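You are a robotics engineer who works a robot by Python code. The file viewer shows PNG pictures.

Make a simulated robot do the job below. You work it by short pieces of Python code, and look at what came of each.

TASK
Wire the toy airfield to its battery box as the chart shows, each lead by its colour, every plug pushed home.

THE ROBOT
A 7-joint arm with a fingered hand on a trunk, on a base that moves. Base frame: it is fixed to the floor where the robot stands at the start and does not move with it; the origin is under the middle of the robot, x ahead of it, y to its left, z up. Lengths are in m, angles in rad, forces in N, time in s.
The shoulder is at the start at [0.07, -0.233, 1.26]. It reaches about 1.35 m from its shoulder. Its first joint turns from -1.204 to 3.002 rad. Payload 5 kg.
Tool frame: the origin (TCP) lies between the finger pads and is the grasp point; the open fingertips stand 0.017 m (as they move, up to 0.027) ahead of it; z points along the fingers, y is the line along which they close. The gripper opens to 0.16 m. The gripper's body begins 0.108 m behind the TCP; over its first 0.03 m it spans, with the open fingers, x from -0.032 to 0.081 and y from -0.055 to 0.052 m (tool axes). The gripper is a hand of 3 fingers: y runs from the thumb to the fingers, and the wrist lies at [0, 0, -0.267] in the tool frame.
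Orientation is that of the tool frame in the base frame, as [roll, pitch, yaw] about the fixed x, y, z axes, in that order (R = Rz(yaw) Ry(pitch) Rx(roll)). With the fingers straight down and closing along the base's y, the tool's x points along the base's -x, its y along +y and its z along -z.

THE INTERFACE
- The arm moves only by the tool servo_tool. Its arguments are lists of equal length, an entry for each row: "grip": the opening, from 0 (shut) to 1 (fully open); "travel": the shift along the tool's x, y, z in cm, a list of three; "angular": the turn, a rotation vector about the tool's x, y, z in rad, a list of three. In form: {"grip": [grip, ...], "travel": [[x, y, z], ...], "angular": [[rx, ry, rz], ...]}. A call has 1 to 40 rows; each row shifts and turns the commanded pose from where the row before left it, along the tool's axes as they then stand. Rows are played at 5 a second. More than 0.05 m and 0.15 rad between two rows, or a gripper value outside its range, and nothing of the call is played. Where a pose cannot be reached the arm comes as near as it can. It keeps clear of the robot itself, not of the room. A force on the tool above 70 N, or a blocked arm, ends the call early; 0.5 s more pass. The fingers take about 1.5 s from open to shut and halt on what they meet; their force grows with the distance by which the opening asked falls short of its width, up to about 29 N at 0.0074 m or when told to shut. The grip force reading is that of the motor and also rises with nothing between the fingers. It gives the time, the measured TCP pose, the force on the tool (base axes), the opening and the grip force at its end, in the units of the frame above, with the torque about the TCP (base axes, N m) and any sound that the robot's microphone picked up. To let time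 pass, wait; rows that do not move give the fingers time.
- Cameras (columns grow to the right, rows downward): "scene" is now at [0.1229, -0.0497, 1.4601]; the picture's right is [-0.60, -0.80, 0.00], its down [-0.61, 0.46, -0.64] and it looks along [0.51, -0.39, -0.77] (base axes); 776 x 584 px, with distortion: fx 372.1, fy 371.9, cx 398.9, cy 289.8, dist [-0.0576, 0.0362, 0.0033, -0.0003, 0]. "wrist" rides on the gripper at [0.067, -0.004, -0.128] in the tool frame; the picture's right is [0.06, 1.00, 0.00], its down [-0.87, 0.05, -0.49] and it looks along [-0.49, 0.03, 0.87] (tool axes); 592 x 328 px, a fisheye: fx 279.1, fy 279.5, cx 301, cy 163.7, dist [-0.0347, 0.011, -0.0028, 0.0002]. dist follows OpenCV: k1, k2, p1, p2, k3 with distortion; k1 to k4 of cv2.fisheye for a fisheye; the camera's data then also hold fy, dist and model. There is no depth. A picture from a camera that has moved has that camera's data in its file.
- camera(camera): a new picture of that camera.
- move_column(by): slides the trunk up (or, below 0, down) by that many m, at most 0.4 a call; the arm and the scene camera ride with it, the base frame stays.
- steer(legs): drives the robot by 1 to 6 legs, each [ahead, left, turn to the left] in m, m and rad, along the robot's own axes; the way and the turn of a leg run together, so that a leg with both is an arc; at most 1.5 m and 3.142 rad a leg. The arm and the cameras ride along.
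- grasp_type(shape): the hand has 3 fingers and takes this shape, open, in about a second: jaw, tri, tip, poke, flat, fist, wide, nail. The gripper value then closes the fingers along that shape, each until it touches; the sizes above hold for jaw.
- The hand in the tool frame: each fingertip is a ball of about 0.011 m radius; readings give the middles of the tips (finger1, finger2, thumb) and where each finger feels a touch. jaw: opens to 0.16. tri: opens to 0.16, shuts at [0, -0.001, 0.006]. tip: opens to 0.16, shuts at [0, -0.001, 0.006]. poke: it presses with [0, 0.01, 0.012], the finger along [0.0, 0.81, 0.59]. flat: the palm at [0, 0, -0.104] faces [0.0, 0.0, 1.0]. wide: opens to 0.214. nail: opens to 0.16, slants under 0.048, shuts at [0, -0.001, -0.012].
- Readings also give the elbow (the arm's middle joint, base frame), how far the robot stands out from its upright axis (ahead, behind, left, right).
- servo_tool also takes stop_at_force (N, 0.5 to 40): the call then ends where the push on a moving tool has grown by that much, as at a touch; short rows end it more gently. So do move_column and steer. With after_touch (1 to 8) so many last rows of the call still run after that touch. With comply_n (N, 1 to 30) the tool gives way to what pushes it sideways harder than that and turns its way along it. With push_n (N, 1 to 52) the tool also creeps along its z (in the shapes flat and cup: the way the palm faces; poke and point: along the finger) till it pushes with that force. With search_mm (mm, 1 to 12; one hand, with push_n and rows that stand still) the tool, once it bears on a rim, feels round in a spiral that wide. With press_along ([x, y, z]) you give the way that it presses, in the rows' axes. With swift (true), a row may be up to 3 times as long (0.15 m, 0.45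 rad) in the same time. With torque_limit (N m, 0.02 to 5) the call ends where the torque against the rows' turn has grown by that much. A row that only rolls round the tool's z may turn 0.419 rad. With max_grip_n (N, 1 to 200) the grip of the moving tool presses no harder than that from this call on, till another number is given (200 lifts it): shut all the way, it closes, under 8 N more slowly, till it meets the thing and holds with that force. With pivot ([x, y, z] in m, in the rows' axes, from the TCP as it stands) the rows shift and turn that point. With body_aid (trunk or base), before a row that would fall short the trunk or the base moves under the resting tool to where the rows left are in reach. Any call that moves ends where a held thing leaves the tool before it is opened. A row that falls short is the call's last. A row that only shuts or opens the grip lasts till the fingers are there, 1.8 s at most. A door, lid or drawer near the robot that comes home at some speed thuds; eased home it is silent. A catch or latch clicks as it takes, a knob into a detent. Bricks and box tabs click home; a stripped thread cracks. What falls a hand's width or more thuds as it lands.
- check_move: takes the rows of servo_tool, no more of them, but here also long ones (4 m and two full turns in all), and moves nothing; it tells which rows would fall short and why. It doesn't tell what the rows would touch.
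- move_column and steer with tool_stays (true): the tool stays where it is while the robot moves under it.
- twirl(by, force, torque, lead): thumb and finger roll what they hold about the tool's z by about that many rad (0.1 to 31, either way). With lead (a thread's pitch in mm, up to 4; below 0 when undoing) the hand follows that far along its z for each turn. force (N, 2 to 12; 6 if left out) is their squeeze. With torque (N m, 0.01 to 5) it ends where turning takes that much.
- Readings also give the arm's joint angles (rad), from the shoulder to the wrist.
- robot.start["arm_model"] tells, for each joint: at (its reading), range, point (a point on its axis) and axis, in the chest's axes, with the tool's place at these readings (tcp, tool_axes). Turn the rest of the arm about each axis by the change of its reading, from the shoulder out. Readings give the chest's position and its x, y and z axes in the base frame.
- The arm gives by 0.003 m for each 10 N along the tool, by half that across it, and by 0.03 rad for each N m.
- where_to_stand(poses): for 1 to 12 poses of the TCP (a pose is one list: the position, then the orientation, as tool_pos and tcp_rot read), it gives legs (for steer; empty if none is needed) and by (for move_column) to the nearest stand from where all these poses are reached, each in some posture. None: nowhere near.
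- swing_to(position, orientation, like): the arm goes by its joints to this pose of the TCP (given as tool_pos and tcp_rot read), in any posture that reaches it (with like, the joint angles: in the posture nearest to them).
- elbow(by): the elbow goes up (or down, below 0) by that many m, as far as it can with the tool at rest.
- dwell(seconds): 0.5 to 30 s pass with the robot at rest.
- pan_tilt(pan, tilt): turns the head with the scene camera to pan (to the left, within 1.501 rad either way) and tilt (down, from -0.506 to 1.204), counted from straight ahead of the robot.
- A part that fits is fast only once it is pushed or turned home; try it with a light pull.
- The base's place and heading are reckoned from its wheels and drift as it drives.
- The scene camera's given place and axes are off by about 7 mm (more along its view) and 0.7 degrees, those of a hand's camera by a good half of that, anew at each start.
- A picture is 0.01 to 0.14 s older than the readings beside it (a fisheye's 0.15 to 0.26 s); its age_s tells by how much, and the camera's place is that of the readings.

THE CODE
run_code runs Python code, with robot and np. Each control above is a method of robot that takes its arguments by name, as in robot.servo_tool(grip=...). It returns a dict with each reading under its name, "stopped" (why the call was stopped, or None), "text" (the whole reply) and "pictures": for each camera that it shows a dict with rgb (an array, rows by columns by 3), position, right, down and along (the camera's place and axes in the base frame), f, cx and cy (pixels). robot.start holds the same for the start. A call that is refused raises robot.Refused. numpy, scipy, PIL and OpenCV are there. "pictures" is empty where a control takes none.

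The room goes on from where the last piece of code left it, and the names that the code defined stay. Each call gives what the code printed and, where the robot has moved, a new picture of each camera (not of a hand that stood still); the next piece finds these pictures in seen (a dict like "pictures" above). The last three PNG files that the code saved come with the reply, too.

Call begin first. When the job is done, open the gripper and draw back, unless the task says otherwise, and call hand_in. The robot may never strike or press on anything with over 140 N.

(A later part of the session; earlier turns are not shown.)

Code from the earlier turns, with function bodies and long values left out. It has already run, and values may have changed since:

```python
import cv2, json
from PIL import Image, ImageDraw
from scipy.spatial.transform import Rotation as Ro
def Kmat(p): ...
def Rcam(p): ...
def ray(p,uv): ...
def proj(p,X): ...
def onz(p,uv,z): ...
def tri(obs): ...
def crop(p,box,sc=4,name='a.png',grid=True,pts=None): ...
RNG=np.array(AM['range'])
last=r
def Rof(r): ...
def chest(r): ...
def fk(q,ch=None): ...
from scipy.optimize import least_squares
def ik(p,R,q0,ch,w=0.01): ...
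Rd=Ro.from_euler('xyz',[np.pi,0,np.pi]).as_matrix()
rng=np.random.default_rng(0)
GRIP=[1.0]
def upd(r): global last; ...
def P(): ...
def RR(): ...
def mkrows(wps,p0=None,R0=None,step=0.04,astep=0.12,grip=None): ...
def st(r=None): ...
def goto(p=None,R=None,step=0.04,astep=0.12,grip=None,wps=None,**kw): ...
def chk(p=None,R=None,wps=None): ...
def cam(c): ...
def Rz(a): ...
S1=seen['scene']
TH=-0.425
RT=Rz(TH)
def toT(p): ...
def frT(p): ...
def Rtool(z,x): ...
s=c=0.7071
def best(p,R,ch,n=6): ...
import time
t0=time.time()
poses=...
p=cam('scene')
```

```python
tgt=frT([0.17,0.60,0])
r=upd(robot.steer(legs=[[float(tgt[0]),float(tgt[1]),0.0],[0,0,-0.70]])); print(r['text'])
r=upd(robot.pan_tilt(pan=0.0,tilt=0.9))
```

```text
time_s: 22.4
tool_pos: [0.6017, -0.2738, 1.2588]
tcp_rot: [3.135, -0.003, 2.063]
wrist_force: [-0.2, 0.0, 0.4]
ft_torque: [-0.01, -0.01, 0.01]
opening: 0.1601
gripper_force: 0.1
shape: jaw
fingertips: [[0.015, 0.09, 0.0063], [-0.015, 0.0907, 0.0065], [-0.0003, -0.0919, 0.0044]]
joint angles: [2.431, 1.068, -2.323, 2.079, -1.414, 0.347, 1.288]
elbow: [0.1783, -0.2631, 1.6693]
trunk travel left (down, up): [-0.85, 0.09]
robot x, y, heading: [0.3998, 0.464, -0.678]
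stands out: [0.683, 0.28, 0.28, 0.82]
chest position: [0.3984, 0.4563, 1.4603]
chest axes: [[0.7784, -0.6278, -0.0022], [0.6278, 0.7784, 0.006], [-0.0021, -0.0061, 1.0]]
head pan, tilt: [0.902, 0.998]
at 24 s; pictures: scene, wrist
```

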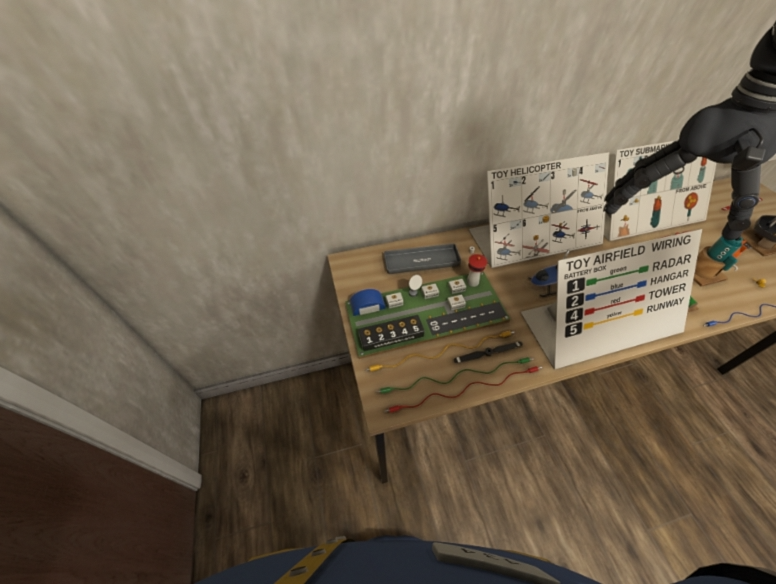

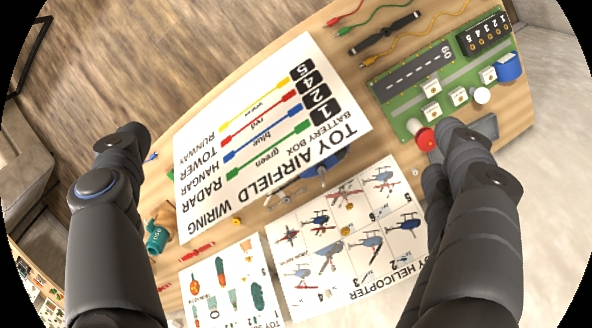

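```python
def P(): return toT(last['tool_pos'])
def RR(): return RT.T@Rof(last)
def picT(p):
    q=dict(p)
    for k in ['position','right','down','along']: q[k]=toT(p[k])
    return q
def cam(c):
    r=upd(robot.camera(camera=c)) if False else robot.camera(camera=c)
    q=picT(r['pictures'][c]); q['P']=P(); q['R']=RR(); q['name']=c
    return q
def chT():
    a,b=chest(last); return toT(a),RT.T@b
def st(r=None):
    r=r or last
    R=RT.T@Rof(r)
    print('t',r['time_s'],'p',toT(r['tool_pos']),'z',R[:,2].round(3),'x',R[:,0].round(3),'F',toT(r['wrist_force']).round(1),'open',r['opening'],'gf',r['gripper_force'],'q',r['joint angles'],'elb',toT(r['elbow']).round(2))
def Rx(a): return Ro.from_rotvec([a,0,0]).as_matrix()
def Ry(a): return Ro.from_rotvec([0,a,0]).as_matrix()
st(); print(chT())
wps=[([0.72,0.2,1.2],Rd),([0.76,0.33,1.0],Rd)]
c=chk(wps=wps)
if 'would fall short' not in c['text']:
    goto(wps=wps); st()
```

```text
t 24.0 p [ 0.6614 -0.0013  1.2586] z [-0.001  0.008 -1.   ] x [-0.793  0.609  0.006] F [-0.2 -0.2  0.2] open 0.1601 gf 0.0 q [2.433, 1.068, -2.323, 2.08, -1.417, 0.346, 1.288] elb [ 0.27 -0.17  1.67]
(array([0.1772, 0.58  , 1.4597]), array([[ 0.968 ,  0.2509,  0.0018],
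       [-0.2509,  0.968 , -0.006 ],
       [-0.0033,  0.0053,  1.    ]]))
every row is in reach
fingertips at the last pose, as now bent (base frame): [[0.852, 0.075, 0.995], [0.88, 0.063, 0.995], [0.791, -0.097, 0.996]]
t 27.5 p [0.7604 0.3312 0.9993] z [ 0.005 -0.001 -1.   ] x [-1.    -0.    -0.005] F [ 1.   0.7 -0.6] open 0.1601 gf 0.0 q [1.876, 0.457, -2.215, 2.075, -1.002, 0.002, 1.278] elb [0.61 0.01 1.59]
at 28 s; pictures: scene, wrist
```

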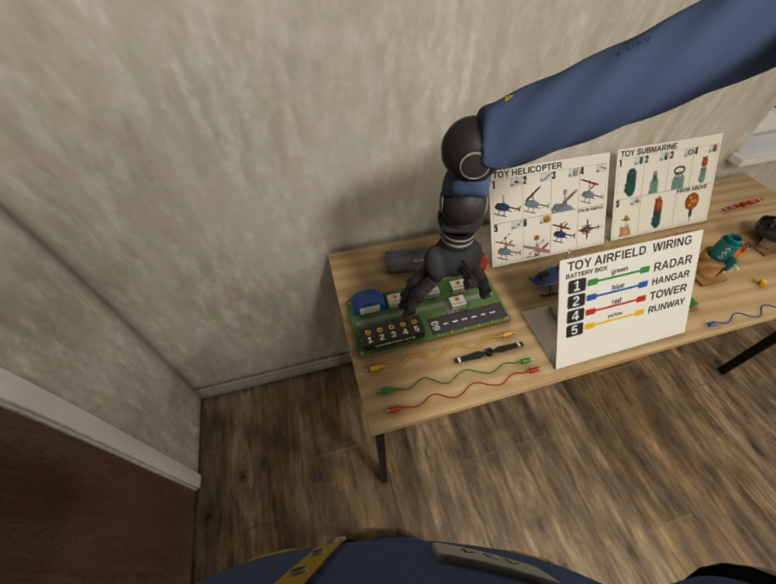

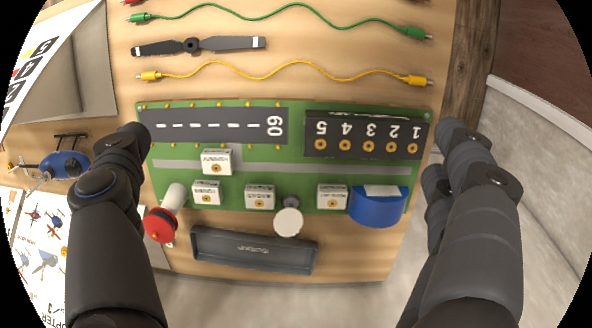

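```python
CAL=[]
def snap(c='wrist',wait=True):
    if wait: upd(robot.dwell(seconds=0.5))
    return cam(c)
CAL.append(snap())
RinsB=Rtool([0,.7071,-.7071],[0,-.7071,-.7071]); RpickA=Rtool([0,.7071,-.7071],[0,.7071,.7071])
for p,R in [([0.79,0.42,0.92],Rd),([0.82,0.25,0.925],Rd),([0.86,0.30,0.93],Ry(0.45)@Rd),([0.87,0.28,0.93],Rz(1.2)@Rd),([0.87,0.33,0.95],Rtool([0,.35,-.94],[0,-1,0])),([0.85,0.4,0.93],Rz(-0.8)@Rd)]:
    c=robot.check_move(**mkrows([(p,R)]))
    if 'would fall short' in c['text']: print(p,c['text']); continue
    goto(p,R,step=0.03); st(); CAL.append(snap())
def sheet(ps,name='a.png',cols=2,sc=1.3):
    ims=[p['rgb'] if isinstance(p,dict) else p for p in ps]
    while len(ims)%cols: ims.append(np.zeros_like(ims[0]))
    a=np.vstack([np.hstack(ims[i:i+cols]) for i in range(0,len(ims),cols)])
    Image.fromarray(a).resize((int(a.shape[1]*sc),int(a.shape[0]*sc)),Image.BICUBIC).save(name)
sheet(CAL)
```

```text
t 29.6 p [0.791  0.4185 0.9222] z [ 0.     0.002 -1.   ] x [-1.     0.001  0.   ] F [ 0.5 -1.1  0.3] open 0.1601 gf 0.1 q [1.73, 0.276, -2.201, 1.922, -0.972, -0.049, 1.332] elb [0.68 0.09 1.53]
t 32.4 p [0.8209 0.2482 0.9242] z [ 0.     0.002 -1.   ] x [-1.     0.001  0.   ] F [ 0.8 -0.7 -0.4] open 0.1601 gf 0.1 q [1.705, 0.552, -2.164, 1.848, -1.038, -0.031, 1.002] elb [ 0.59 -0.04  1.5 ]
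t 34.2 p [0.8588 0.3016 0.9307] z [-0.439  0.002 -0.898] x [-0.898 -0.     0.439] F [ 0.3 -0.4  0.1] open 0.1601 gf 0.0 q [1.642, 0.241, -2.187, 1.365, -1.311, 0.524, 0.792] elb [0.69 0.11 1.49]
t 37.5 p [0.868  0.2807 0.9286] z [ 0.001 -0.002 -1.   ] x [-0.358 -0.934  0.001] F [-0.2  0.4 -0.2] open 0.1601 gf 0.1 q [1.712, 0.443, -2.194, 1.74, -1.0, 0.031, -0.192] elb [0.63 0.01 1.52]
t 39.4 p [0.8707 0.329  0.9513] z [ 0.002  0.347 -0.938] x [ 0.001 -0.938 -0.347] F [ 0.3 -0.3  0.3] open 0.1601 gf 0.0 q [1.681, 0.567, -2.138, 1.751, -0.771, 0.215, -0.641] elb [ 0.59 -0.04  1.5 ]
t 44.4 p [0.8492 0.4    0.9292] z [ 0.001  0.003 -1.   ] x [-0.693  0.721  0.001] F [0.3 0.1 0. ] open 0.1601 gf 0.0 q [1.515, 0.375, -1.876, 1.763, -1.257, -0.119, 1.925] elb [0.65 0.04 1.42]
at 45 s; pictures: scene, wrist, a.png
```

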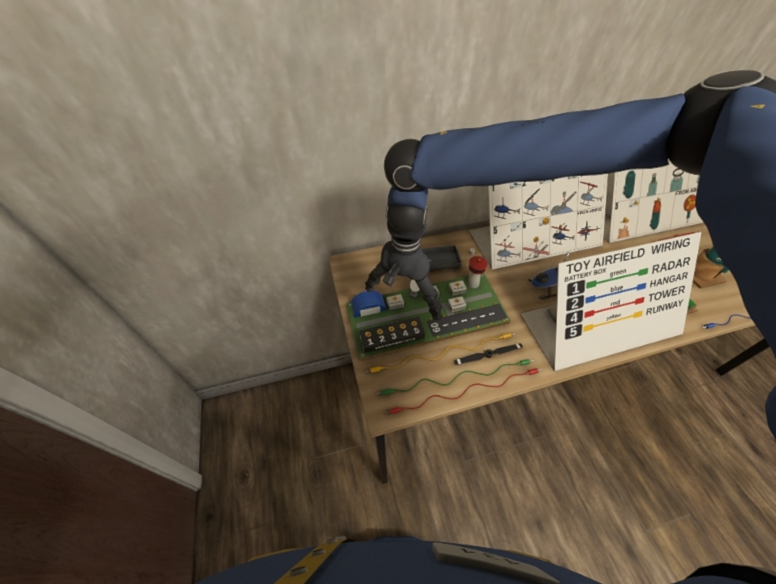

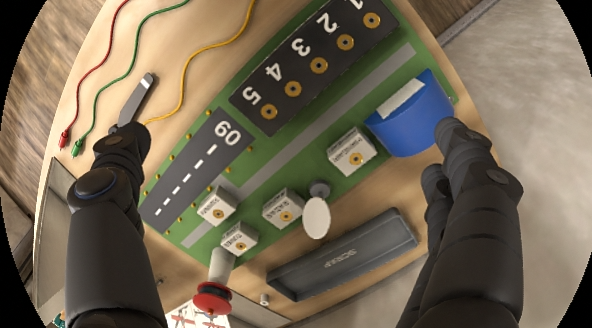

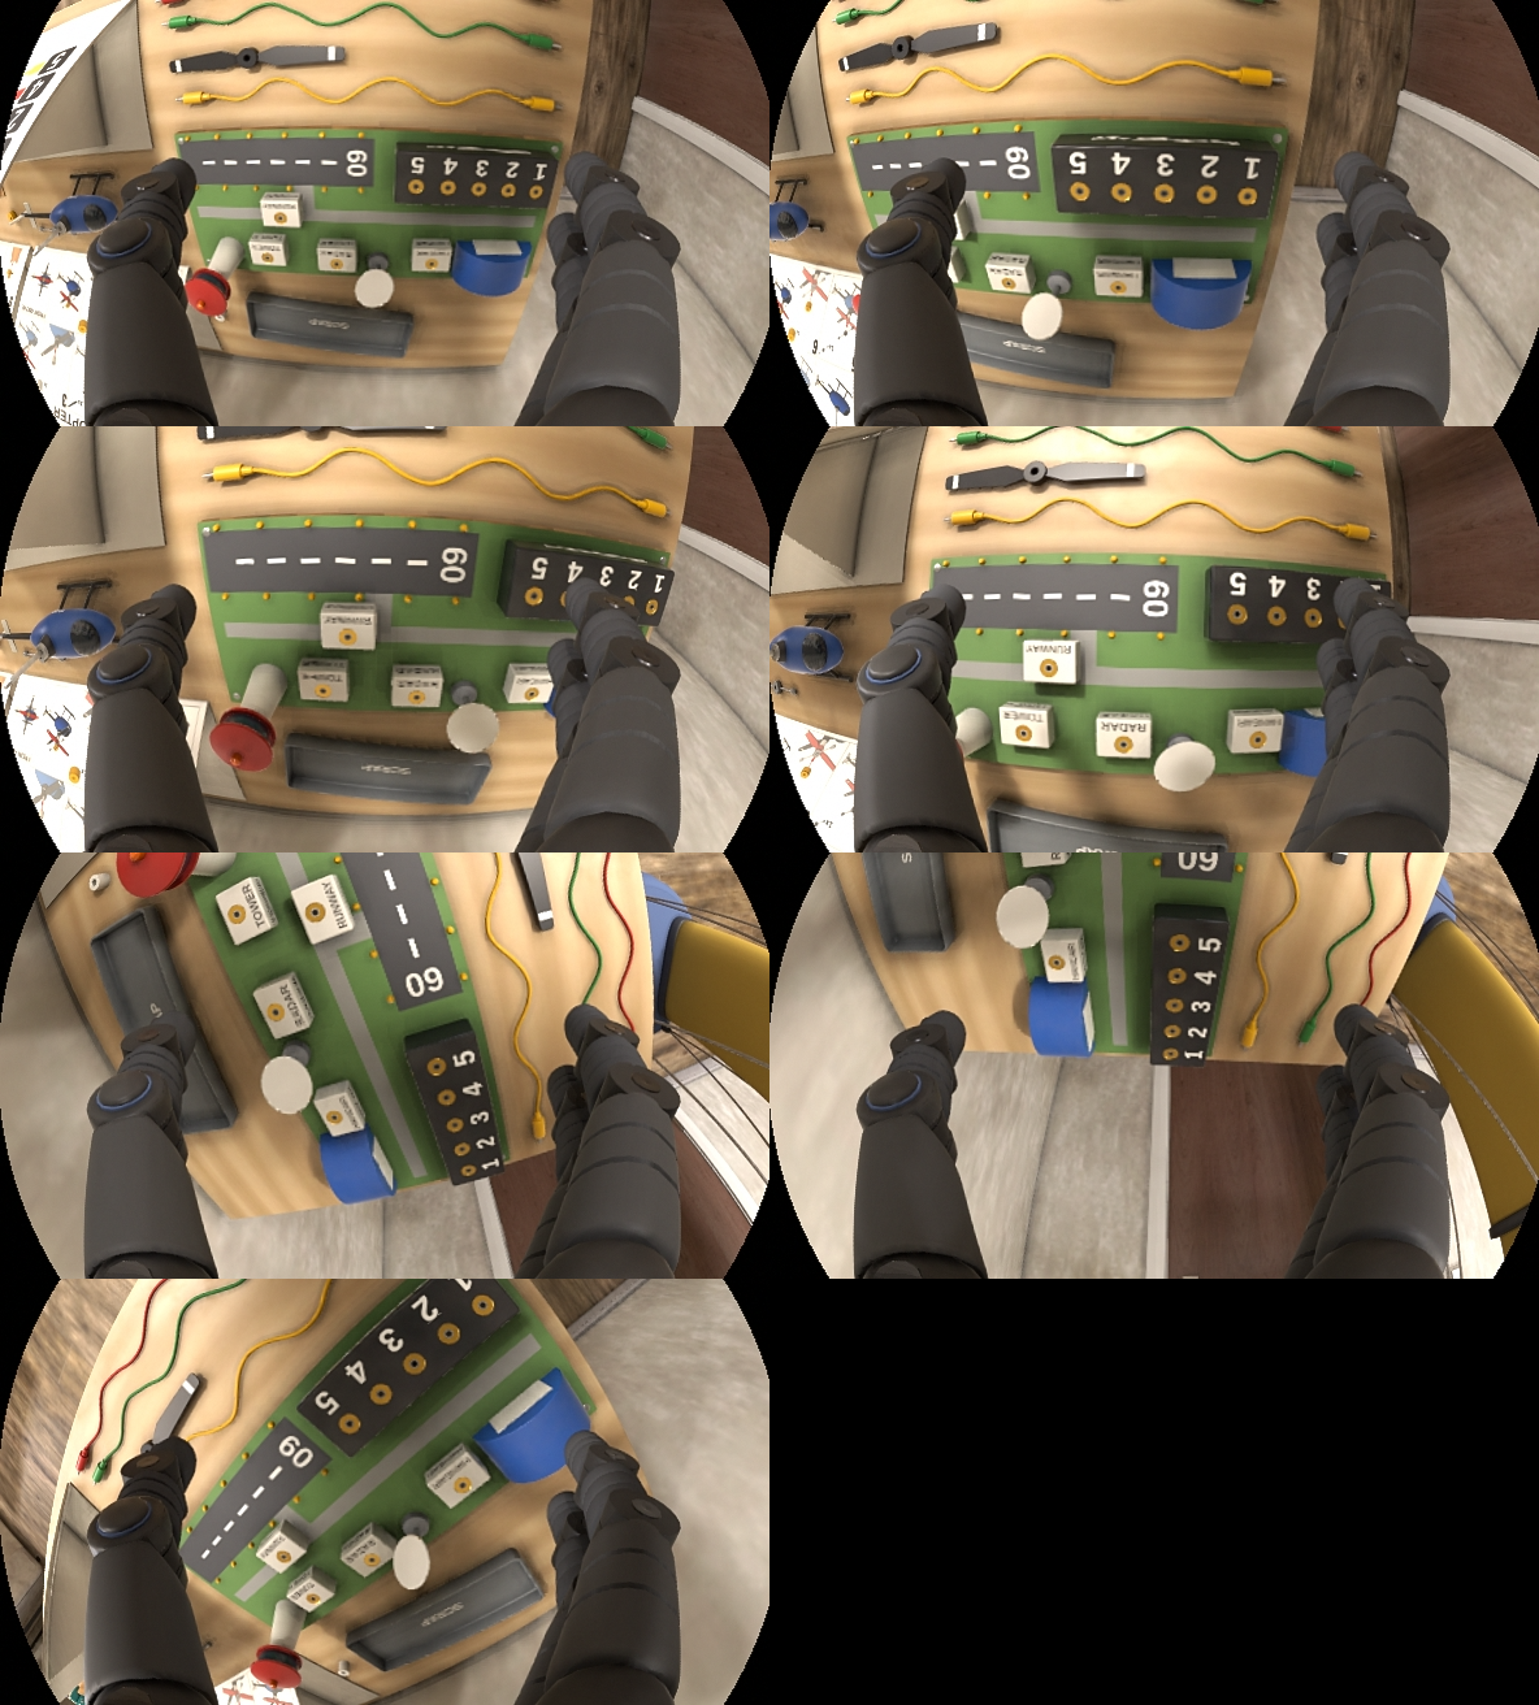

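```python
names=['1','2','3','4','5','HANGAR','RADAR','TOWER','RUNWAY']
u0=np.array([(412,148),(391,147),(369,146),(345,145),(320,144),(331,203),(259,202),(206,198),(216,168)],float)
u4=np.array([(468,1170),(461,1148),(454,1125),(446,1097),(436,1066),(335,1117),(276,1012),(237,913),(314,912)],float)/1.3-[0,656]
SK={}
for n,a,b in zip(names,u0,u4):
    X,e=tri([(CAL[0],a),(CAL[4],b)]);SK[n]=X;print(n,X,e)
def hole(p,uv,rad=4):
    # centre of dark hole inside gold ring
    im=p['rgb'].astype(float); x,y=uv
    if not(10<x<im.shape[1]-10 and 10<y<im.shape[0]-10): return None
    g=cv2.GaussianBlur(im[:,:,0],(0,0),0.7); gold=im[:,:,0]-im[:,:,2]
    Y,X=np.mgrid[0:im.shape[0],0:im.shape[1]]
    c=np.array(uv,float)
    for i in range(5):
        m=((X-c[0])**2+(Y-c[1])**2<11**2)&(gold>55)&(im[:,:,0]>im[:,:,1]+12)
        if m.sum()<25: return None
        c=np.array([X[m].mean(),Y[m].mean()])
    m=((X-c[0])**2+(Y-c[1])**2<2.6**2)
    j=np.argmin(np.where(m,g,999)); c=np.array([X.flat[j],Y.flat[j]],float)
    m=((X-c[0])**2+(Y-c[1])**2<2.7**2)
    w=np.clip(np.percentile(g[m],80)-im[:,:,0],0,None)*m
    return np.array([(X*w).sum(),(Y*w).sum()])/w.sum()
OB=[];tiles=[]
for i,p in enumerate(CAL):
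    row=[]
    for n in names:
        u=proj(p,SK[n]); h=hole(p,u)
        t=np.zeros((120,120,3),np.uint8)
        if h is not None:
            OB.append((i,n,h))
            x,y=np.round(h).astype(int); pad=np.pad(p['rgb'],((20,20),(20,20),(0,0)))
            t=cv2.resize(pad[y+8:y+32,x+8:x+32],(120,120),interpolation=cv2.INTER_CUBIC)
            cv2.drawMarker(t,(int((h[0]-x+12.5)*5),int((h[1]-y+12.5)*5)),(0,255,255),0,5)
        row.append(t)
    tiles.append(np.hstack(row))
Image.fromarray(np.vstack(tiles)).save('a.png')
for p in CAL: print(p['R'].T@(p['position']-p['P']),Ro.from_matrix(p['R'].T@Rcam(p)).as_rotvec())
```

```text
1 [0.8509 0.4977 0.7928] [array([1.3, 2.5]), array([ 1.4, -2.6])]
2 [0.8524 0.4655 0.7911] [array([1.4, 2.4]), array([ 1.4, -2.6])]
3 [0.853  0.4329 0.7923] [array([1.5, 2.6]), array([ 1.6, -3. ])]
4 [0.8534 0.399  0.793 ] [array([1.6, 2.5]), array([ 1.6, -3. ])]
5 [0.8541 0.3654 0.7935] [array([1.8, 2.6]), array([ 1.8, -3.5])]
HANGAR [0.9558 0.3923 0.7891] [array([1.3, 2.7]), array([ 1.9, -3.3])]
RADAR [0.9652 0.2814 0.7842] [array([1.7, 2.9]), array([ 2.4, -4.3])]
TOWER [0.9663 0.1927 0.7804] [array([1.7, 1.9]), array([ 1.6, -3.6])]
RUNWAY [0.9072 0.2169 0.7814] [array([2. , 1.9]), array([ 1.6, -3.8])]
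[ 0.0666 -0.0026 -0.1271] [-0.4101 -0.3868  1.4734]
[ 0.0688 -0.0031 -0.1267] [-0.41   -0.3884  1.4746]
[ 0.0688 -0.0021 -0.1278] [-0.4115 -0.3871  1.4715]
[ 0.0675 -0.0029 -0.126 ] [-0.4128 -0.3886  1.4724]
[ 0.0668 -0.0044 -0.1272] [-0.4116 -0.3883  1.4727]
[ 0.0663 -0.003  -0.1262] [-0.413  -0.3871  1.4717]
[ 0.068  -0.0031 -0.1273] [-0.4115 -0.3851  1.4743]
at 45 s; pictures: a.png
```

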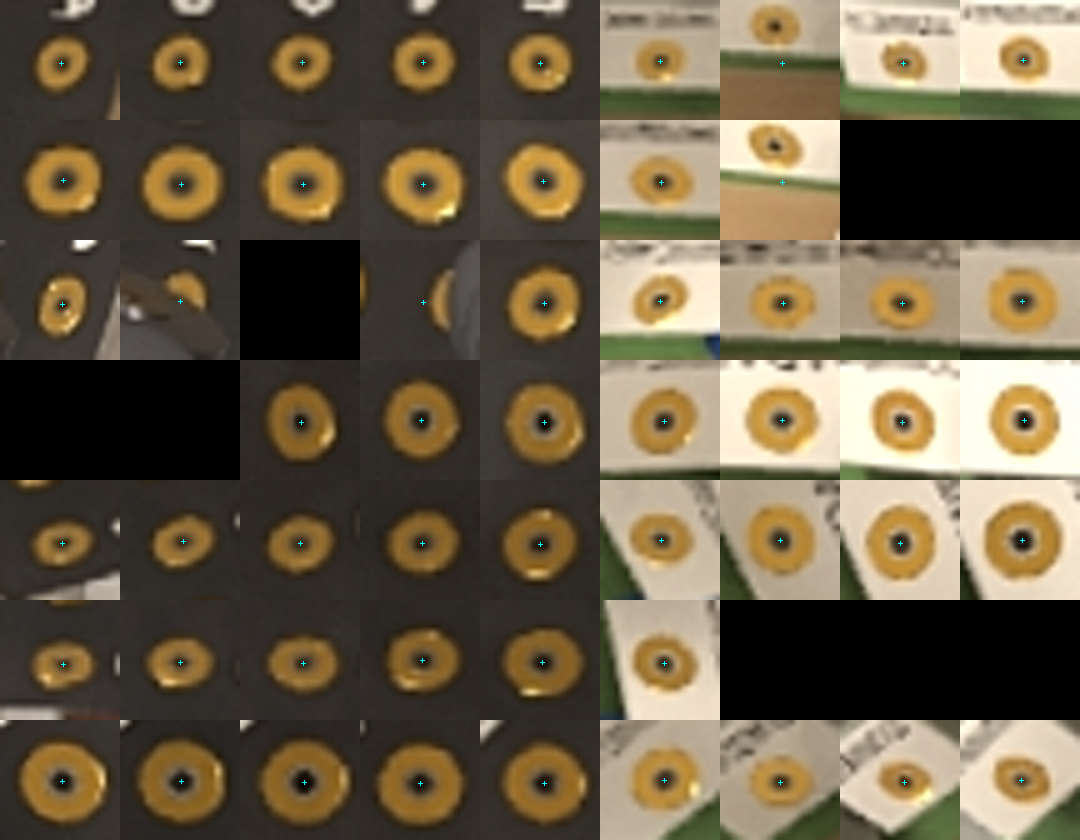

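```python
bad={(0,'RADAR'),(1,'RADAR'),(2,'2'),(2,'4')}
OB=[o for o in OB if (o[0],o[1]) not in bad]
def corr(p,d):
    q=dict(p);Rc=Rcam(p); q['position']=p['position']+Rc@d[:3]
    R2=Rc@Ro.from_rotvec(d[3:6]).as_matrix(); q['right'],q['down'],q['along']=R2.T
    return q
CT=np.mean([p['R'].T@(p['position']-p['P']) for p in CAL],0); CR=Ro.from_matrix([p['R'].T@Rcam(p) for p in CAL]).mean().as_matrix()
def fromtool(p):
    q=dict(p);q['position']=p['P']+p['R']@CT;q['right'],q['down'],q['along']=(p['R']@CR).T;return q
for mode in [lambda p:p, fromtool]:
    def f(x):
        cs=[corr(mode(p),x[:6]) for p in CAL]; X=x[6:].reshape(-1,3)
        return np.r_[np.concatenate([proj(cs[i],X[names.index(n)])-h for i,n,h in OB]),x[:3]/0.004*.5,x[3:6]/0.007*.5]
    so=least_squares(f,np.r_[np.zeros(6),np.concatenate([SK[n] for n in names])])
    print(so.x[:6],np.std(so.fun[:-6]));print(so.x[6:].reshape(-1,3))
    res=so.fun[:-6].reshape(-1,2)
    print([res[[k for k,o in enumerate(OB) if o[0]==i]].mean(0).round(1) for i in range(len(CAL))])
```

```text
[ 0.0036 -0.0016  0.0073 -0.0144  0.0141 -0.0078] 0.3933051058164746
[[0.845  0.4972 0.8018]
 [0.8465 0.4654 0.8012]
 [0.8479 0.4336 0.8011]
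 [0.8491 0.4018 0.8009]
 [0.8501 0.37   0.8008]
 [0.9507 0.3996 0.7939]
 [0.9592 0.2902 0.7931]
 [0.9579 0.2065 0.7934]
 [0.9016 0.2281 0.7925]]
[array([0.2, 0.5]), array([0.4, 0.4]), array([-0.4,  0.5]), array([-0.3, -0.3]), array([0.4, 0. ]), array([-0.2, -0.4]), array([-0.2, -0.4])]
[ 0.0029 -0.0035  0.0078 -0.017   0.0129  0.0009] 0.38100974245395575
[[0.846  0.4966 0.8004]
 [0.8471 0.4649 0.7997]
 [0.8481 0.4331 0.7996]
 [0.8491 0.4011 0.7993]
 [0.8501 0.369  0.7991]
 [0.9514 0.3979 0.792 ]
 [0.9583 0.288  0.792 ]
 [0.9559 0.2044 0.7928]
 [0.8999 0.2264 0.7918]]
[array([0.2, 0.6]), array([ 0.1, -0.3]), array([ 0.4, -0.6]), array([-0.4, -0.1]), array([-0.3,  0.1]), array([ 0.3, -0. ]), array([-0. ,  0.1])]
at 45 s; pictures: none, as the robot has not moved
```

```python
def avgpose(p):
    a=fromtool(p);q=dict(p);q['position']=(a['position']+p['position'])/2
    R=Ro.from_matrix([Rcam(a),Rcam(p)]).mean().as_matrix();q['right'],q['down'],q['along']=R.T;return q
mode=avgpose
so=least_squares(f,so.x);print(so.x[:6],np.std(so.fun[:-6]));print(so.x[6:].reshape(-1,3))
DC=so.x[:6].copy();SK={n:so.x[6:].reshape(-1,3)[i].copy() for i,n in enumerate(names)}
def wfix(p): return corr(avgpose(p),DC)
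def wsnap(wait=True): return wfix(snap('wrist',wait))
goto([0.70,0.40,1.0],Rz(-0.6)@Rd)
r=upd(robot.grasp_type(shape='nail'));print(r['fingertips'],r['opening'])
def grip(g,n=3,**kw):
    GRIP[0]=g
    return upd(robot.servo_tool(grip=[g]*n,travel=[[0,0,0]]*n,angular=[[0,0,0]]*n,**kw))
ims=[]
for g in [0.4,0.25,0.15,0.08,0.0]:
    r=grip(g);print(g,r['opening'],r['gripper_force'],r['fingertips']);ims.append(wsnap())
sheet(ims)
r=grip(0.15)
```

```text
[ 0.0032 -0.0026  0.0076 -0.0157  0.0136 -0.0035] 0.29382670315623316
[[0.8455 0.4969 0.8011]
 [0.8468 0.4651 0.8005]
 [0.848  0.4334 0.8003]
 [0.8491 0.4014 0.8001]
 [0.8501 0.3695 0.8   ]
 [0.951  0.3988 0.7929]
 [0.9587 0.2891 0.7925]
 [0.9569 0.2054 0.7931]
 [0.9008 0.2273 0.7921]]
[[0.015, 0.09, 0.0063], [-0.015, 0.0907, 0.0065], [-0.0003, -0.0919, 0.0044]] 0.1601
0.4 0.0631 0.0 [[0.0152, 0.0402, 0.0004], [-0.0143, 0.0399, 0.0], [0.0002, -0.0408, -0.0007]]
0.25 0.0401 0.1 [[0.0153, 0.0314, -0.0125], [-0.0155, 0.0307, -0.0117], [0.0002, -0.0323, -0.013]]
0.15 0.0231 0.2 [[0.0151, 0.0222, -0.012], [-0.0155, 0.0211, -0.0122], [-0.0001, -0.0243, -0.0128]]
0.08 0.0123 0.1 [[0.0146, 0.0173, -0.0127], [-0.0154, 0.0174, -0.0123], [-0.0005, -0.0184, -0.0144]]
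0.0 0.0 29.5 [[0.0148, 0.004, -0.0136], [-0.0149, 0.0037, -0.0135], [-0.0002, -0.0046, -0.0161]]
at 62 s; pictures: scene, wrist, a.png
```

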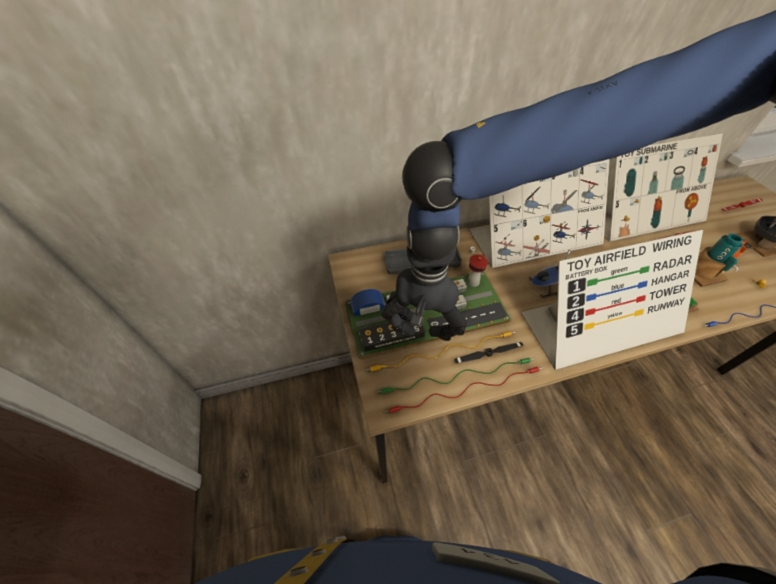

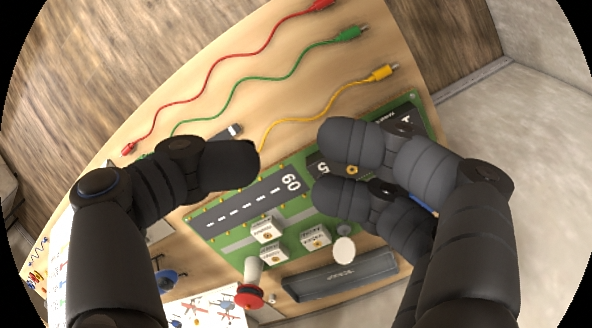

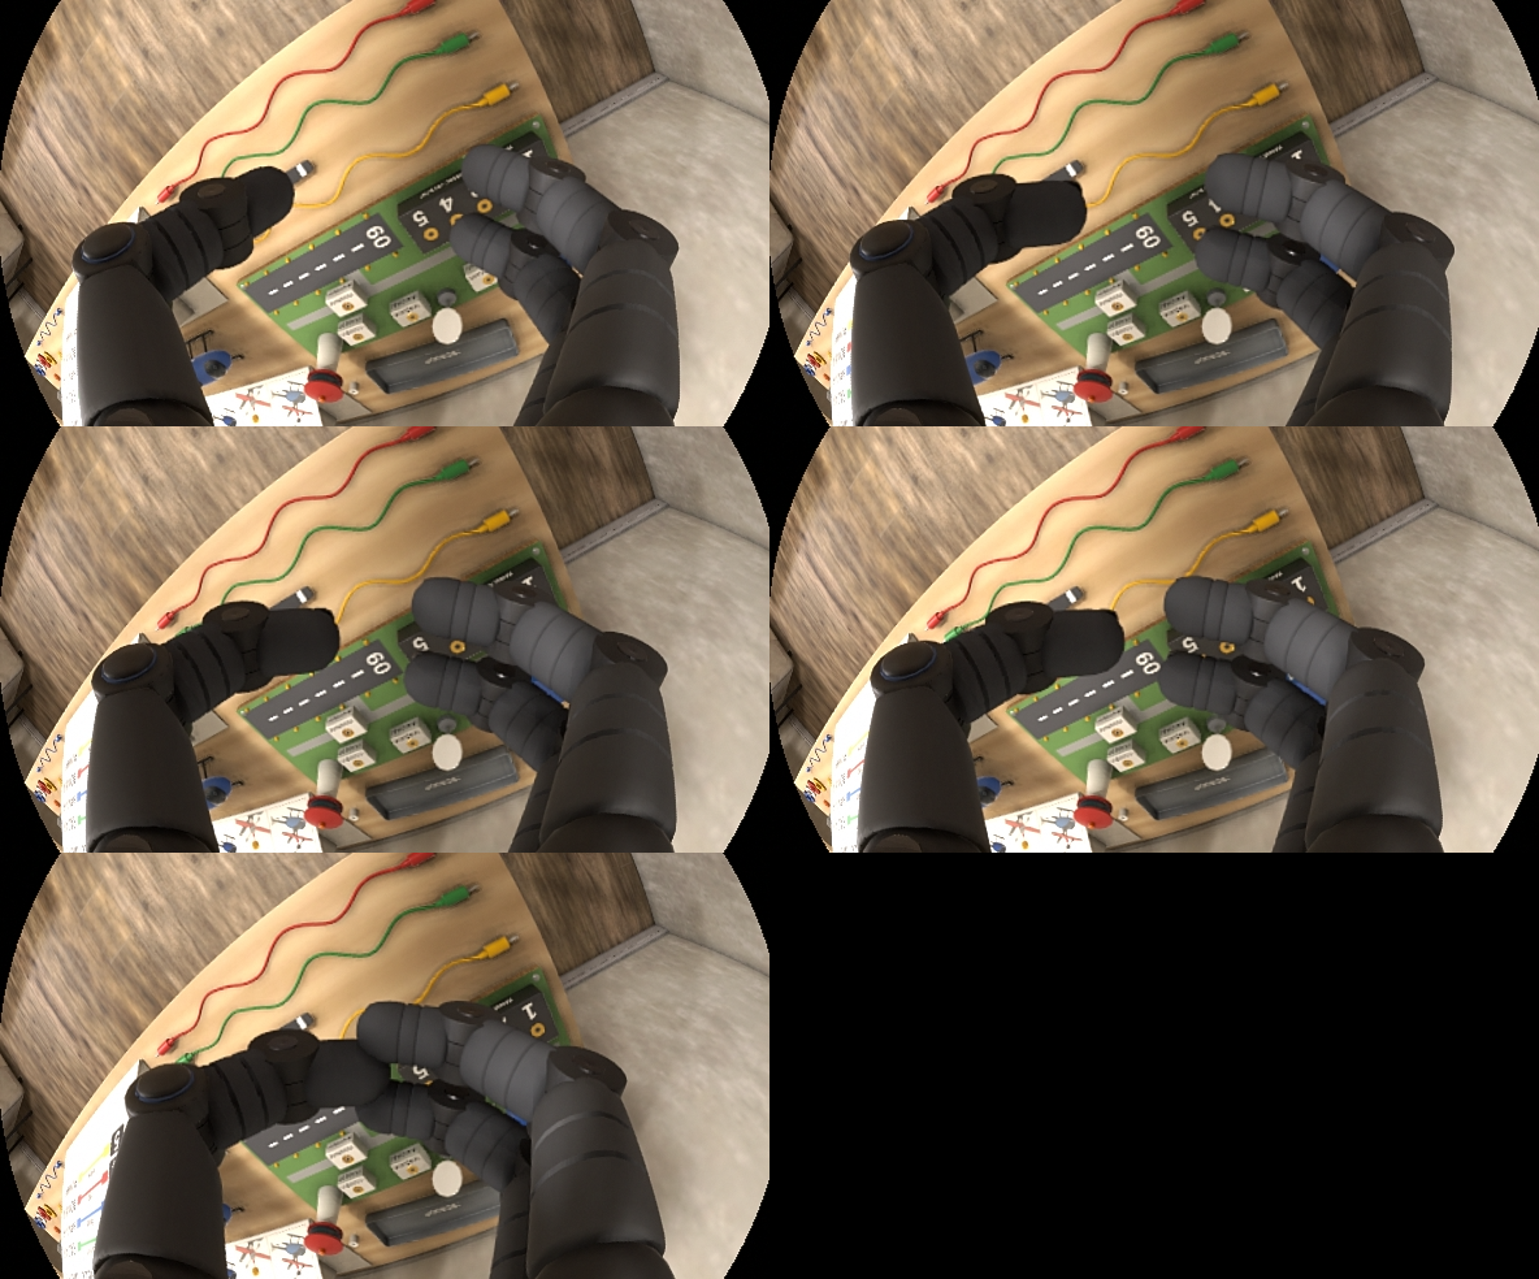

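```python
sc=cam('scene');print(sc['position'],sc['along'])
Rv=Rtool([0.35,0.3,-0.89],[-1,0,-0.2])
Rv=Rtool([-0.5,0.3,-0.8],[-1,0.5,0.8])
pv=np.array([0.52,0.46,1.38])
print(Rv)
chk(pv,Rv)
Rv2=Rtool([0,1,0],[-1,0,1]); pv2=np.array([0.55,0.55,1.42]); chk(pv2,Rv2)
Rv3=Rtool([0,1,0],[1,0,-1]); chk(pv2,Rv3)
```

```text
[0.3071 0.5504 1.6579] [ 0.5986 -0.1519 -0.7865]
[[-0.7237  0.4703 -0.5051]
 [ 0.3615  0.8818  0.303 ]
 [ 0.5879  0.0367 -0.8081]]
every row is in reach
fingertips at the last pose, as now bent (base frame): [[0.678, 0.222, 1.399], [0.693, 0.203, 1.381], [0.649, 0.184, 1.389]]
would fall short: row 6 (row 6: joint 4 at its end (1 is at the shoulder); short by 0.079 m and 0.279 rad; the last pose is in reach with the trunk moved by -0.25 m; with body_aid the robot looks for a place from which the rows are in reach)
fingertips at the last pose, as now bent (base frame): [[0.728, 0.261, 1.446], [0.747, 0.252, 1.425], [0.708, 0.269, 1.403]]
would fall short: row 3, 4, 5, 6, 7, 8, 9, 10, 11 (row 3: joint 4 at its end (1 is at the shoulder); short by 0.036 m and 0.227 rad; the last pose is in reach with the trunk moved by -0.25 m; with body_aid the robot looks for a place from which the rows are in reach)
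fingertips at the last pose, as now bent (base frame): [[0.719, 0.265, 1.394], [0.7, 0.274, 1.415], [0.738, 0.255, 1.437]]
at 62 s; pictures: scene, wrist
```

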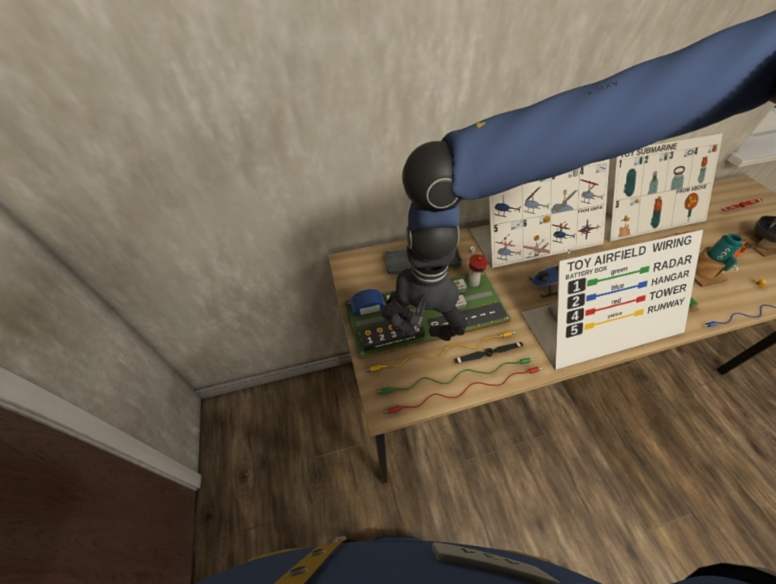

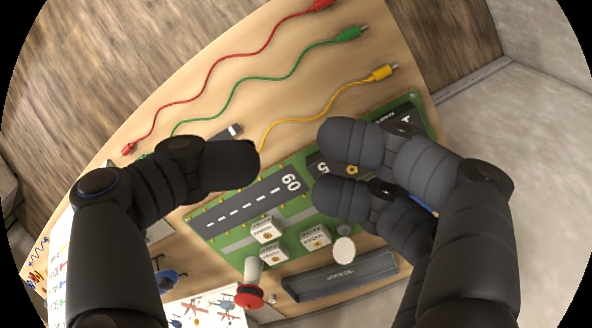

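```python
goto(wps=[([0.66,0.42,1.2],None),([0.55,0.47,1.36],Rv)]);st()
upd(robot.pan_tilt(pan=0.0,tilt=0.7))
def rect(p,O,ex,ey,w,h,res=0.0004):
    # orthophoto of plane through O, columns along ex, rows along ey
    a=np.arange(w[0],w[1],res);b=np.arange(h[0],h[1],res)
    A,B=np.meshgrid(a,b);X=O+A.reshape(-1,1)*ex+B.reshape(-1,1)*ey
    u=proj(p,X).astype(np.float32).reshape(len(b),len(a),2)
    return cv2.remap(p['rgb'],u[...,0],u[...,1],cv2.INTER_CUBIC)
def gridon(im,w,h,res,st=0.01,lab=2):
    im=im.copy()
    for k in range(int(np.ceil(w[0]/st)),int(w[1]/st)+1):
        for j in range(int(np.ceil(h[0]/st)),int(h[1]/st)+1):
            x,y=int(round((k*st-w[0])/res)),int(round((j*st-h[0])/res))
            cv2.circle(im,(x,y),2 if (k==0 or j==0) else 1,(0,255,255),-1)
    for k in range(int(np.ceil(w[0]/st)),int(w[1]/st)+1):
        if k%lab==0: cv2.putText(im,'%g'%round(k*st*1000),(int((k*st-w[0])/res)-10,12),0,0.35,(255,0,255),1)
    for j in range(int(np.ceil(h[0]/st)),int(h[1]/st)+1):
        if j%lab==0: cv2.putText(im,'%g'%round(j*st*1000),(0,int((j*st-h[0])/res)+4),0,0.35,(255,0,255),1)
    return im
ims=[];wi=[]
for sh in ['nail','tip','tri','jaw']:
    upd(robot.grasp_type(shape=sh)); r=grip(0.14); print(sh,r['opening'],r['fingertips'])
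    p=snap('scene'); R=RR()
    w,h=(-0.1,0.1),(-0.2,0.04)
    im=rect(p,P(),-R[:,1],R[:,2],w,h); im=(255*(im/255.)**0.6).astype(np.uint8)
    ims.append(gridon(im,w,h,0.0004)); wi.append(wsnap(False))
sheet(ims,'a.png',2,1.3); sheet(wi,'b.png')
```

```text
t 65.2 p [0.5512 0.4684 1.3603] z [-0.5    0.304 -0.811] x [-0.728  0.36   0.583] F [ 0.5  0.3 -0.4] open 0.0227 gf 0.0 q [2.051, 0.618, -1.641, 2.281, -1.065, 0.979, 2.171] elb [ 0.52 -0.04  1.68]
nail 0.022 [[0.015, 0.0229, -0.0123], [-0.0158, 0.0222, -0.0122], [0.0, -0.0233, -0.0139]]
tip 0.0213 [[0.0148, 0.0215, 0.006], [-0.0152, 0.0209, 0.0063], [0.0005, -0.0239, 0.0051]]
tri 0.0213 [[0.0142, 0.021, 0.0063], [-0.0142, 0.0212, 0.0057], [0.0005, -0.0233, 0.0052]]
jaw 0.023 [[0.0157, 0.0207, 0.0065], [-0.0148, 0.0212, 0.0061], [-0.0003, -0.0229, 0.005]]
at 86 s; pictures: scene, wrist, a.png, b.png
```

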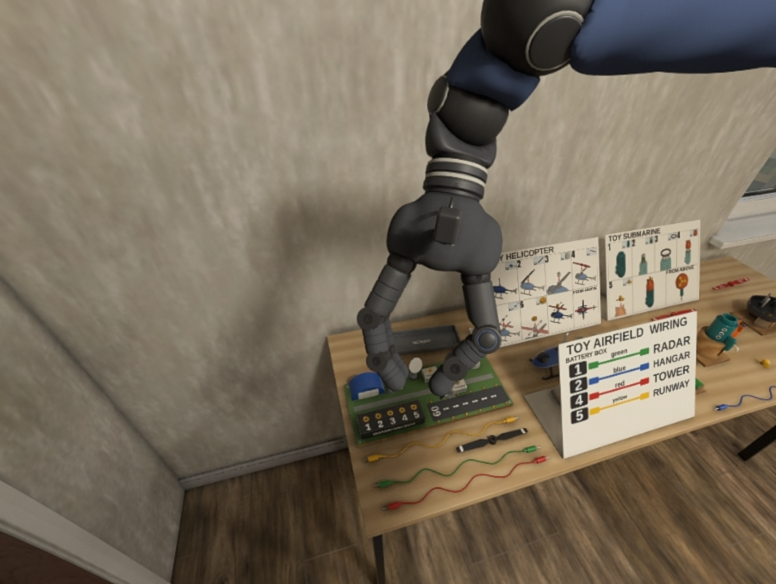

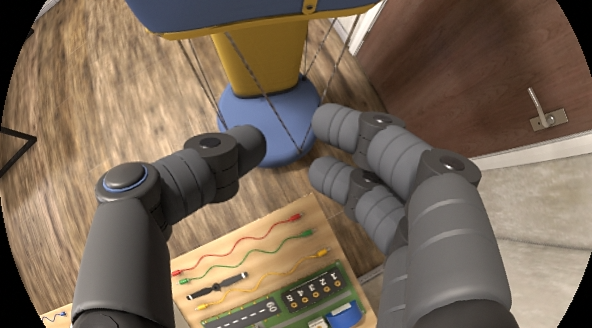

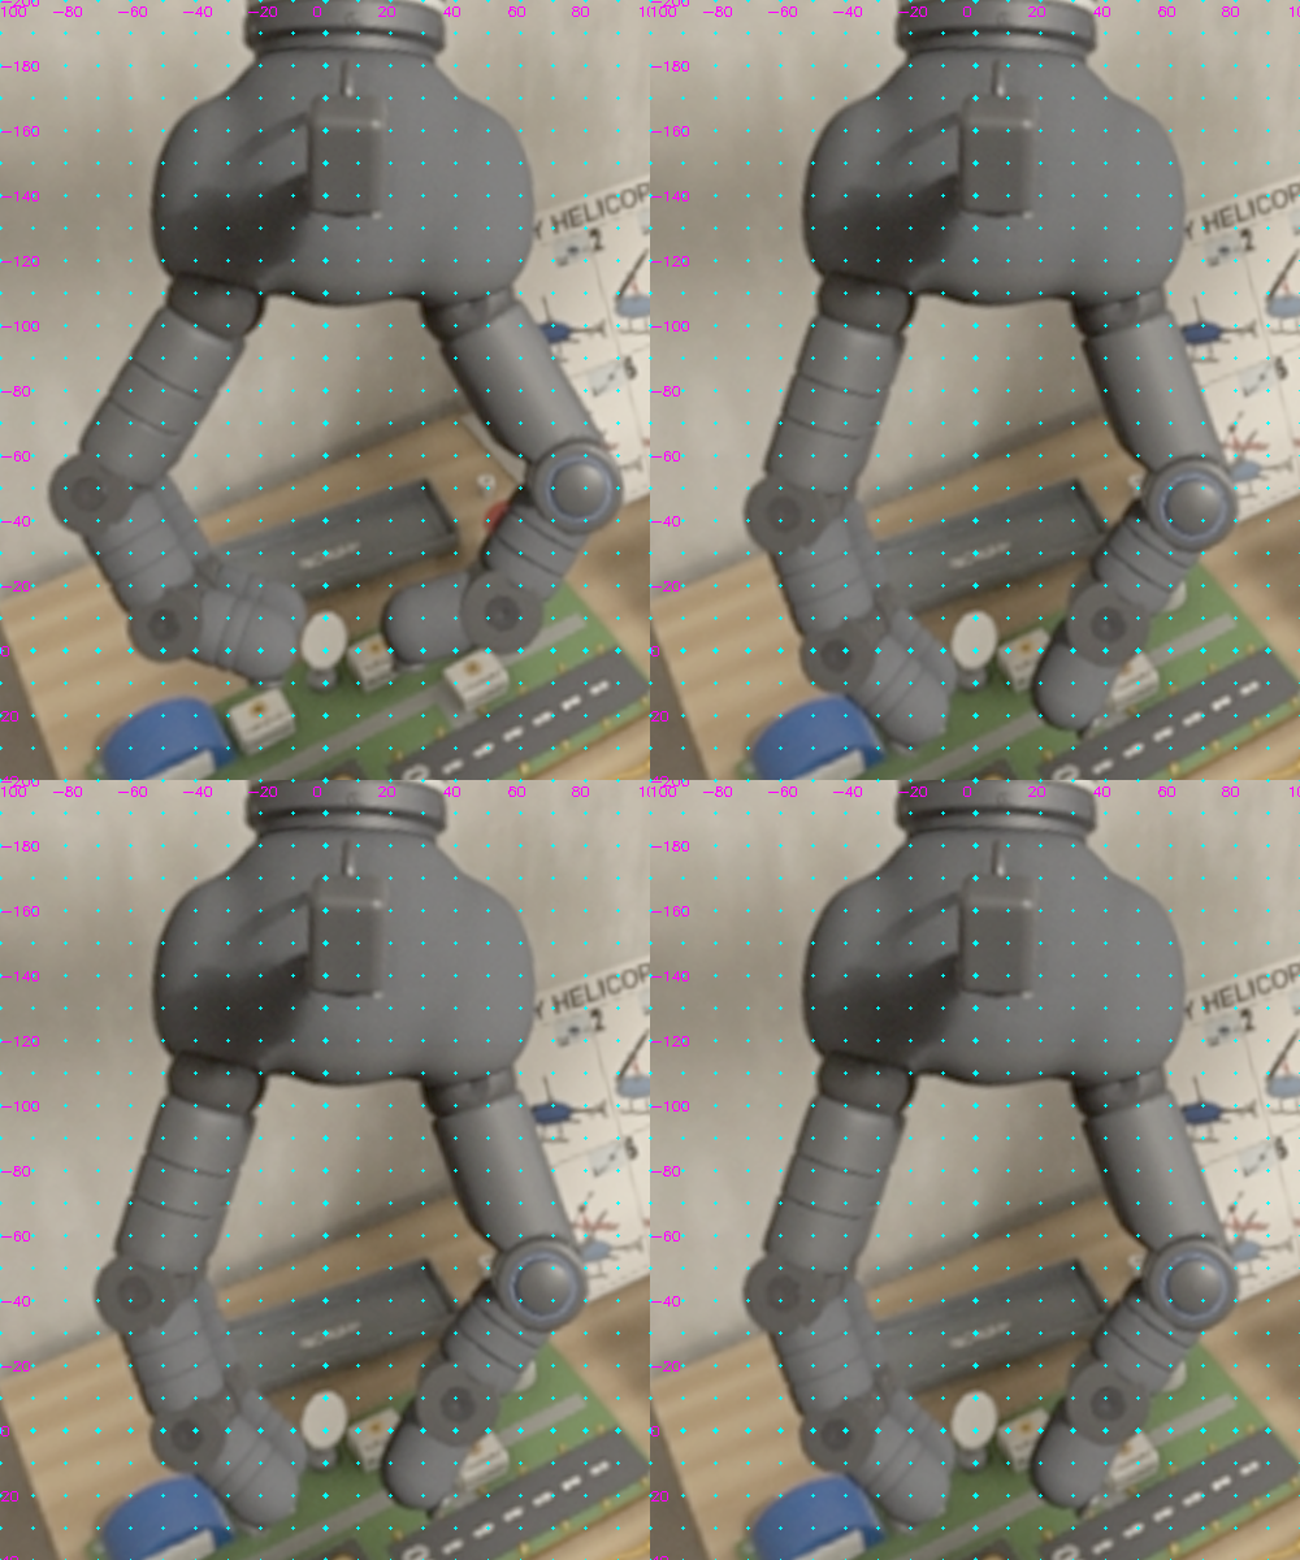

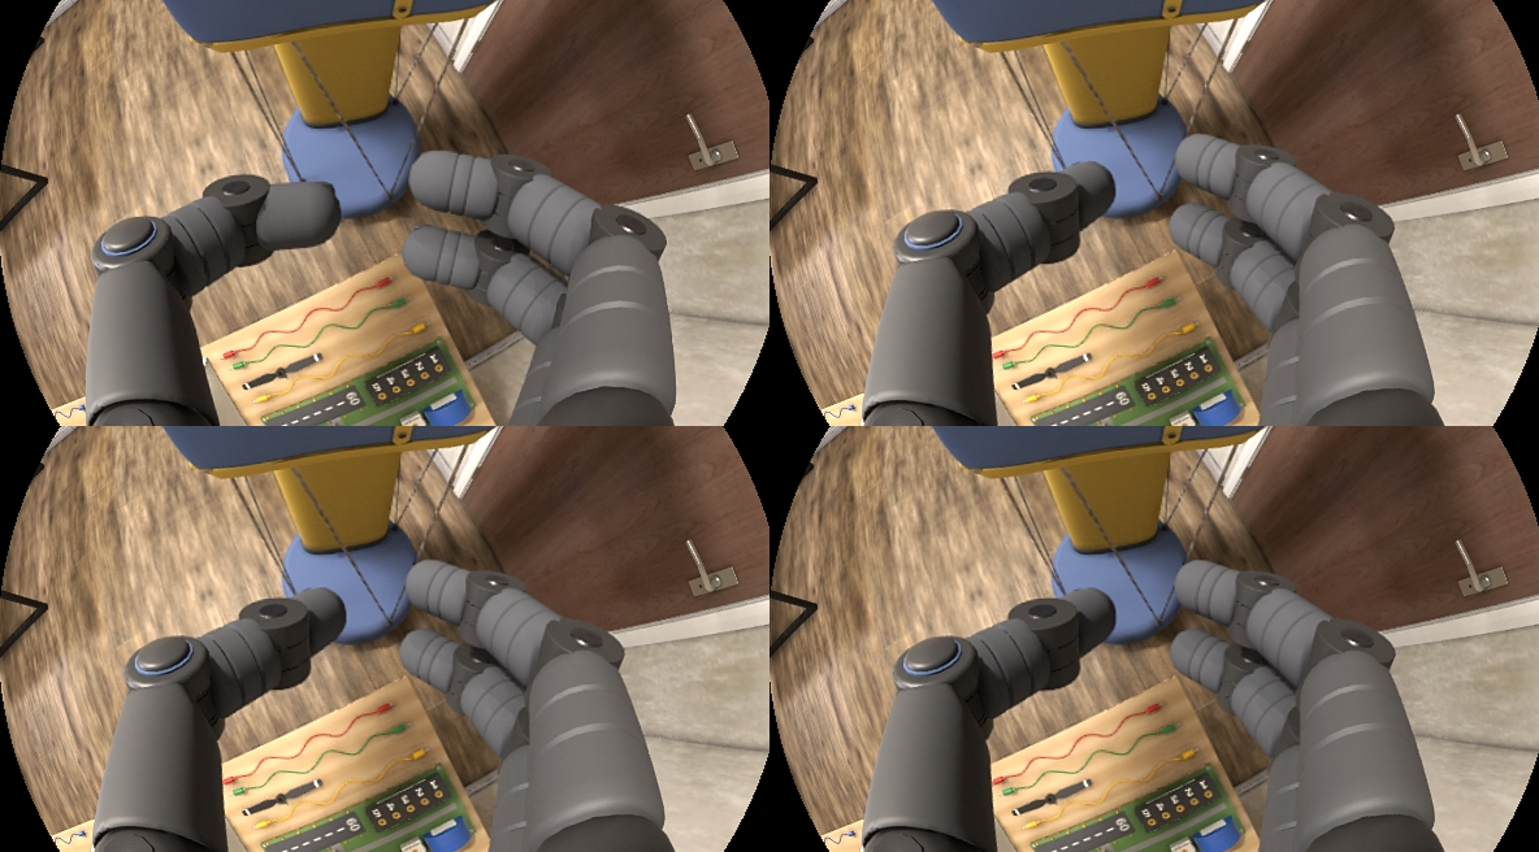

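```python
upd(robot.pan_tilt(pan=0.0,tilt=0.95))
grip(0.6)
V=[]
goto(wps=[([0.66,0.45,1.1],Rz(-0.3)@Rd),([0.72,0.47,0.88],Ry(0.25)@Rd)]);st();V.append(wsnap())
goto([0.74,0.49,0.83],Ry(0.25)@Rd,step=0.02);st();V.append(wsnap())
goto([0.72,0.49,0.84],Rz(0.0)@Ry(-0.3)@Rd,step=0.02);st();V.append(wsnap())
goto([0.72,0.49,0.85],Rz(1.3)@Rd,step=0.02);st();V.append(wsnap())
sheet(V)
```

```text
t 91.4 p [0.7215 0.4685 0.8816] z [-0.25  -0.003 -0.968] x [-0.968  0.002  0.25 ] F [ 0.4 -0.1 -0.5] open 0.0943 gf 0.1 q [1.637, 0.201, -2.152, 1.864, -1.061, 0.147, 1.365] elb [0.7  0.13 1.47]
t 93.4 p [0.7405 0.4898 0.8296] z [-0.248  0.001 -0.969] x [-0.969  0.003  0.248] F [-0.6 -0.2  0.4] open 0.0943 gf 0.0 q [1.548, 0.14, -2.175, 1.733, -1.04, 0.126, 1.312] elb [0.71 0.16 1.43]
t 95.4 p [0.718  0.4885 0.8415] z [ 0.295  0.004 -0.956] x [-0.956 -0.003 -0.295] F [ 0.2 -0.4  0.3] open 0.0943 gf 0.0 q [1.555, 0.175, -2.239, 2.091, -0.972, -0.632, 1.562] elb [0.71 0.14 1.42]
t 98.7 p [0.7218 0.4913 0.8497] z [ 0.002 -0.008 -1.   ] x [-0.271 -0.963  0.007] F [ 0.1  0.8 -0.8] open 0.0943 gf 0.0 q [1.583, 0.161, -2.211, 1.944, -0.97, -0.215, 0.166] elb [0.71 0.15 1.46]
at 99 s; pictures: scene, wrist, a.png
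```

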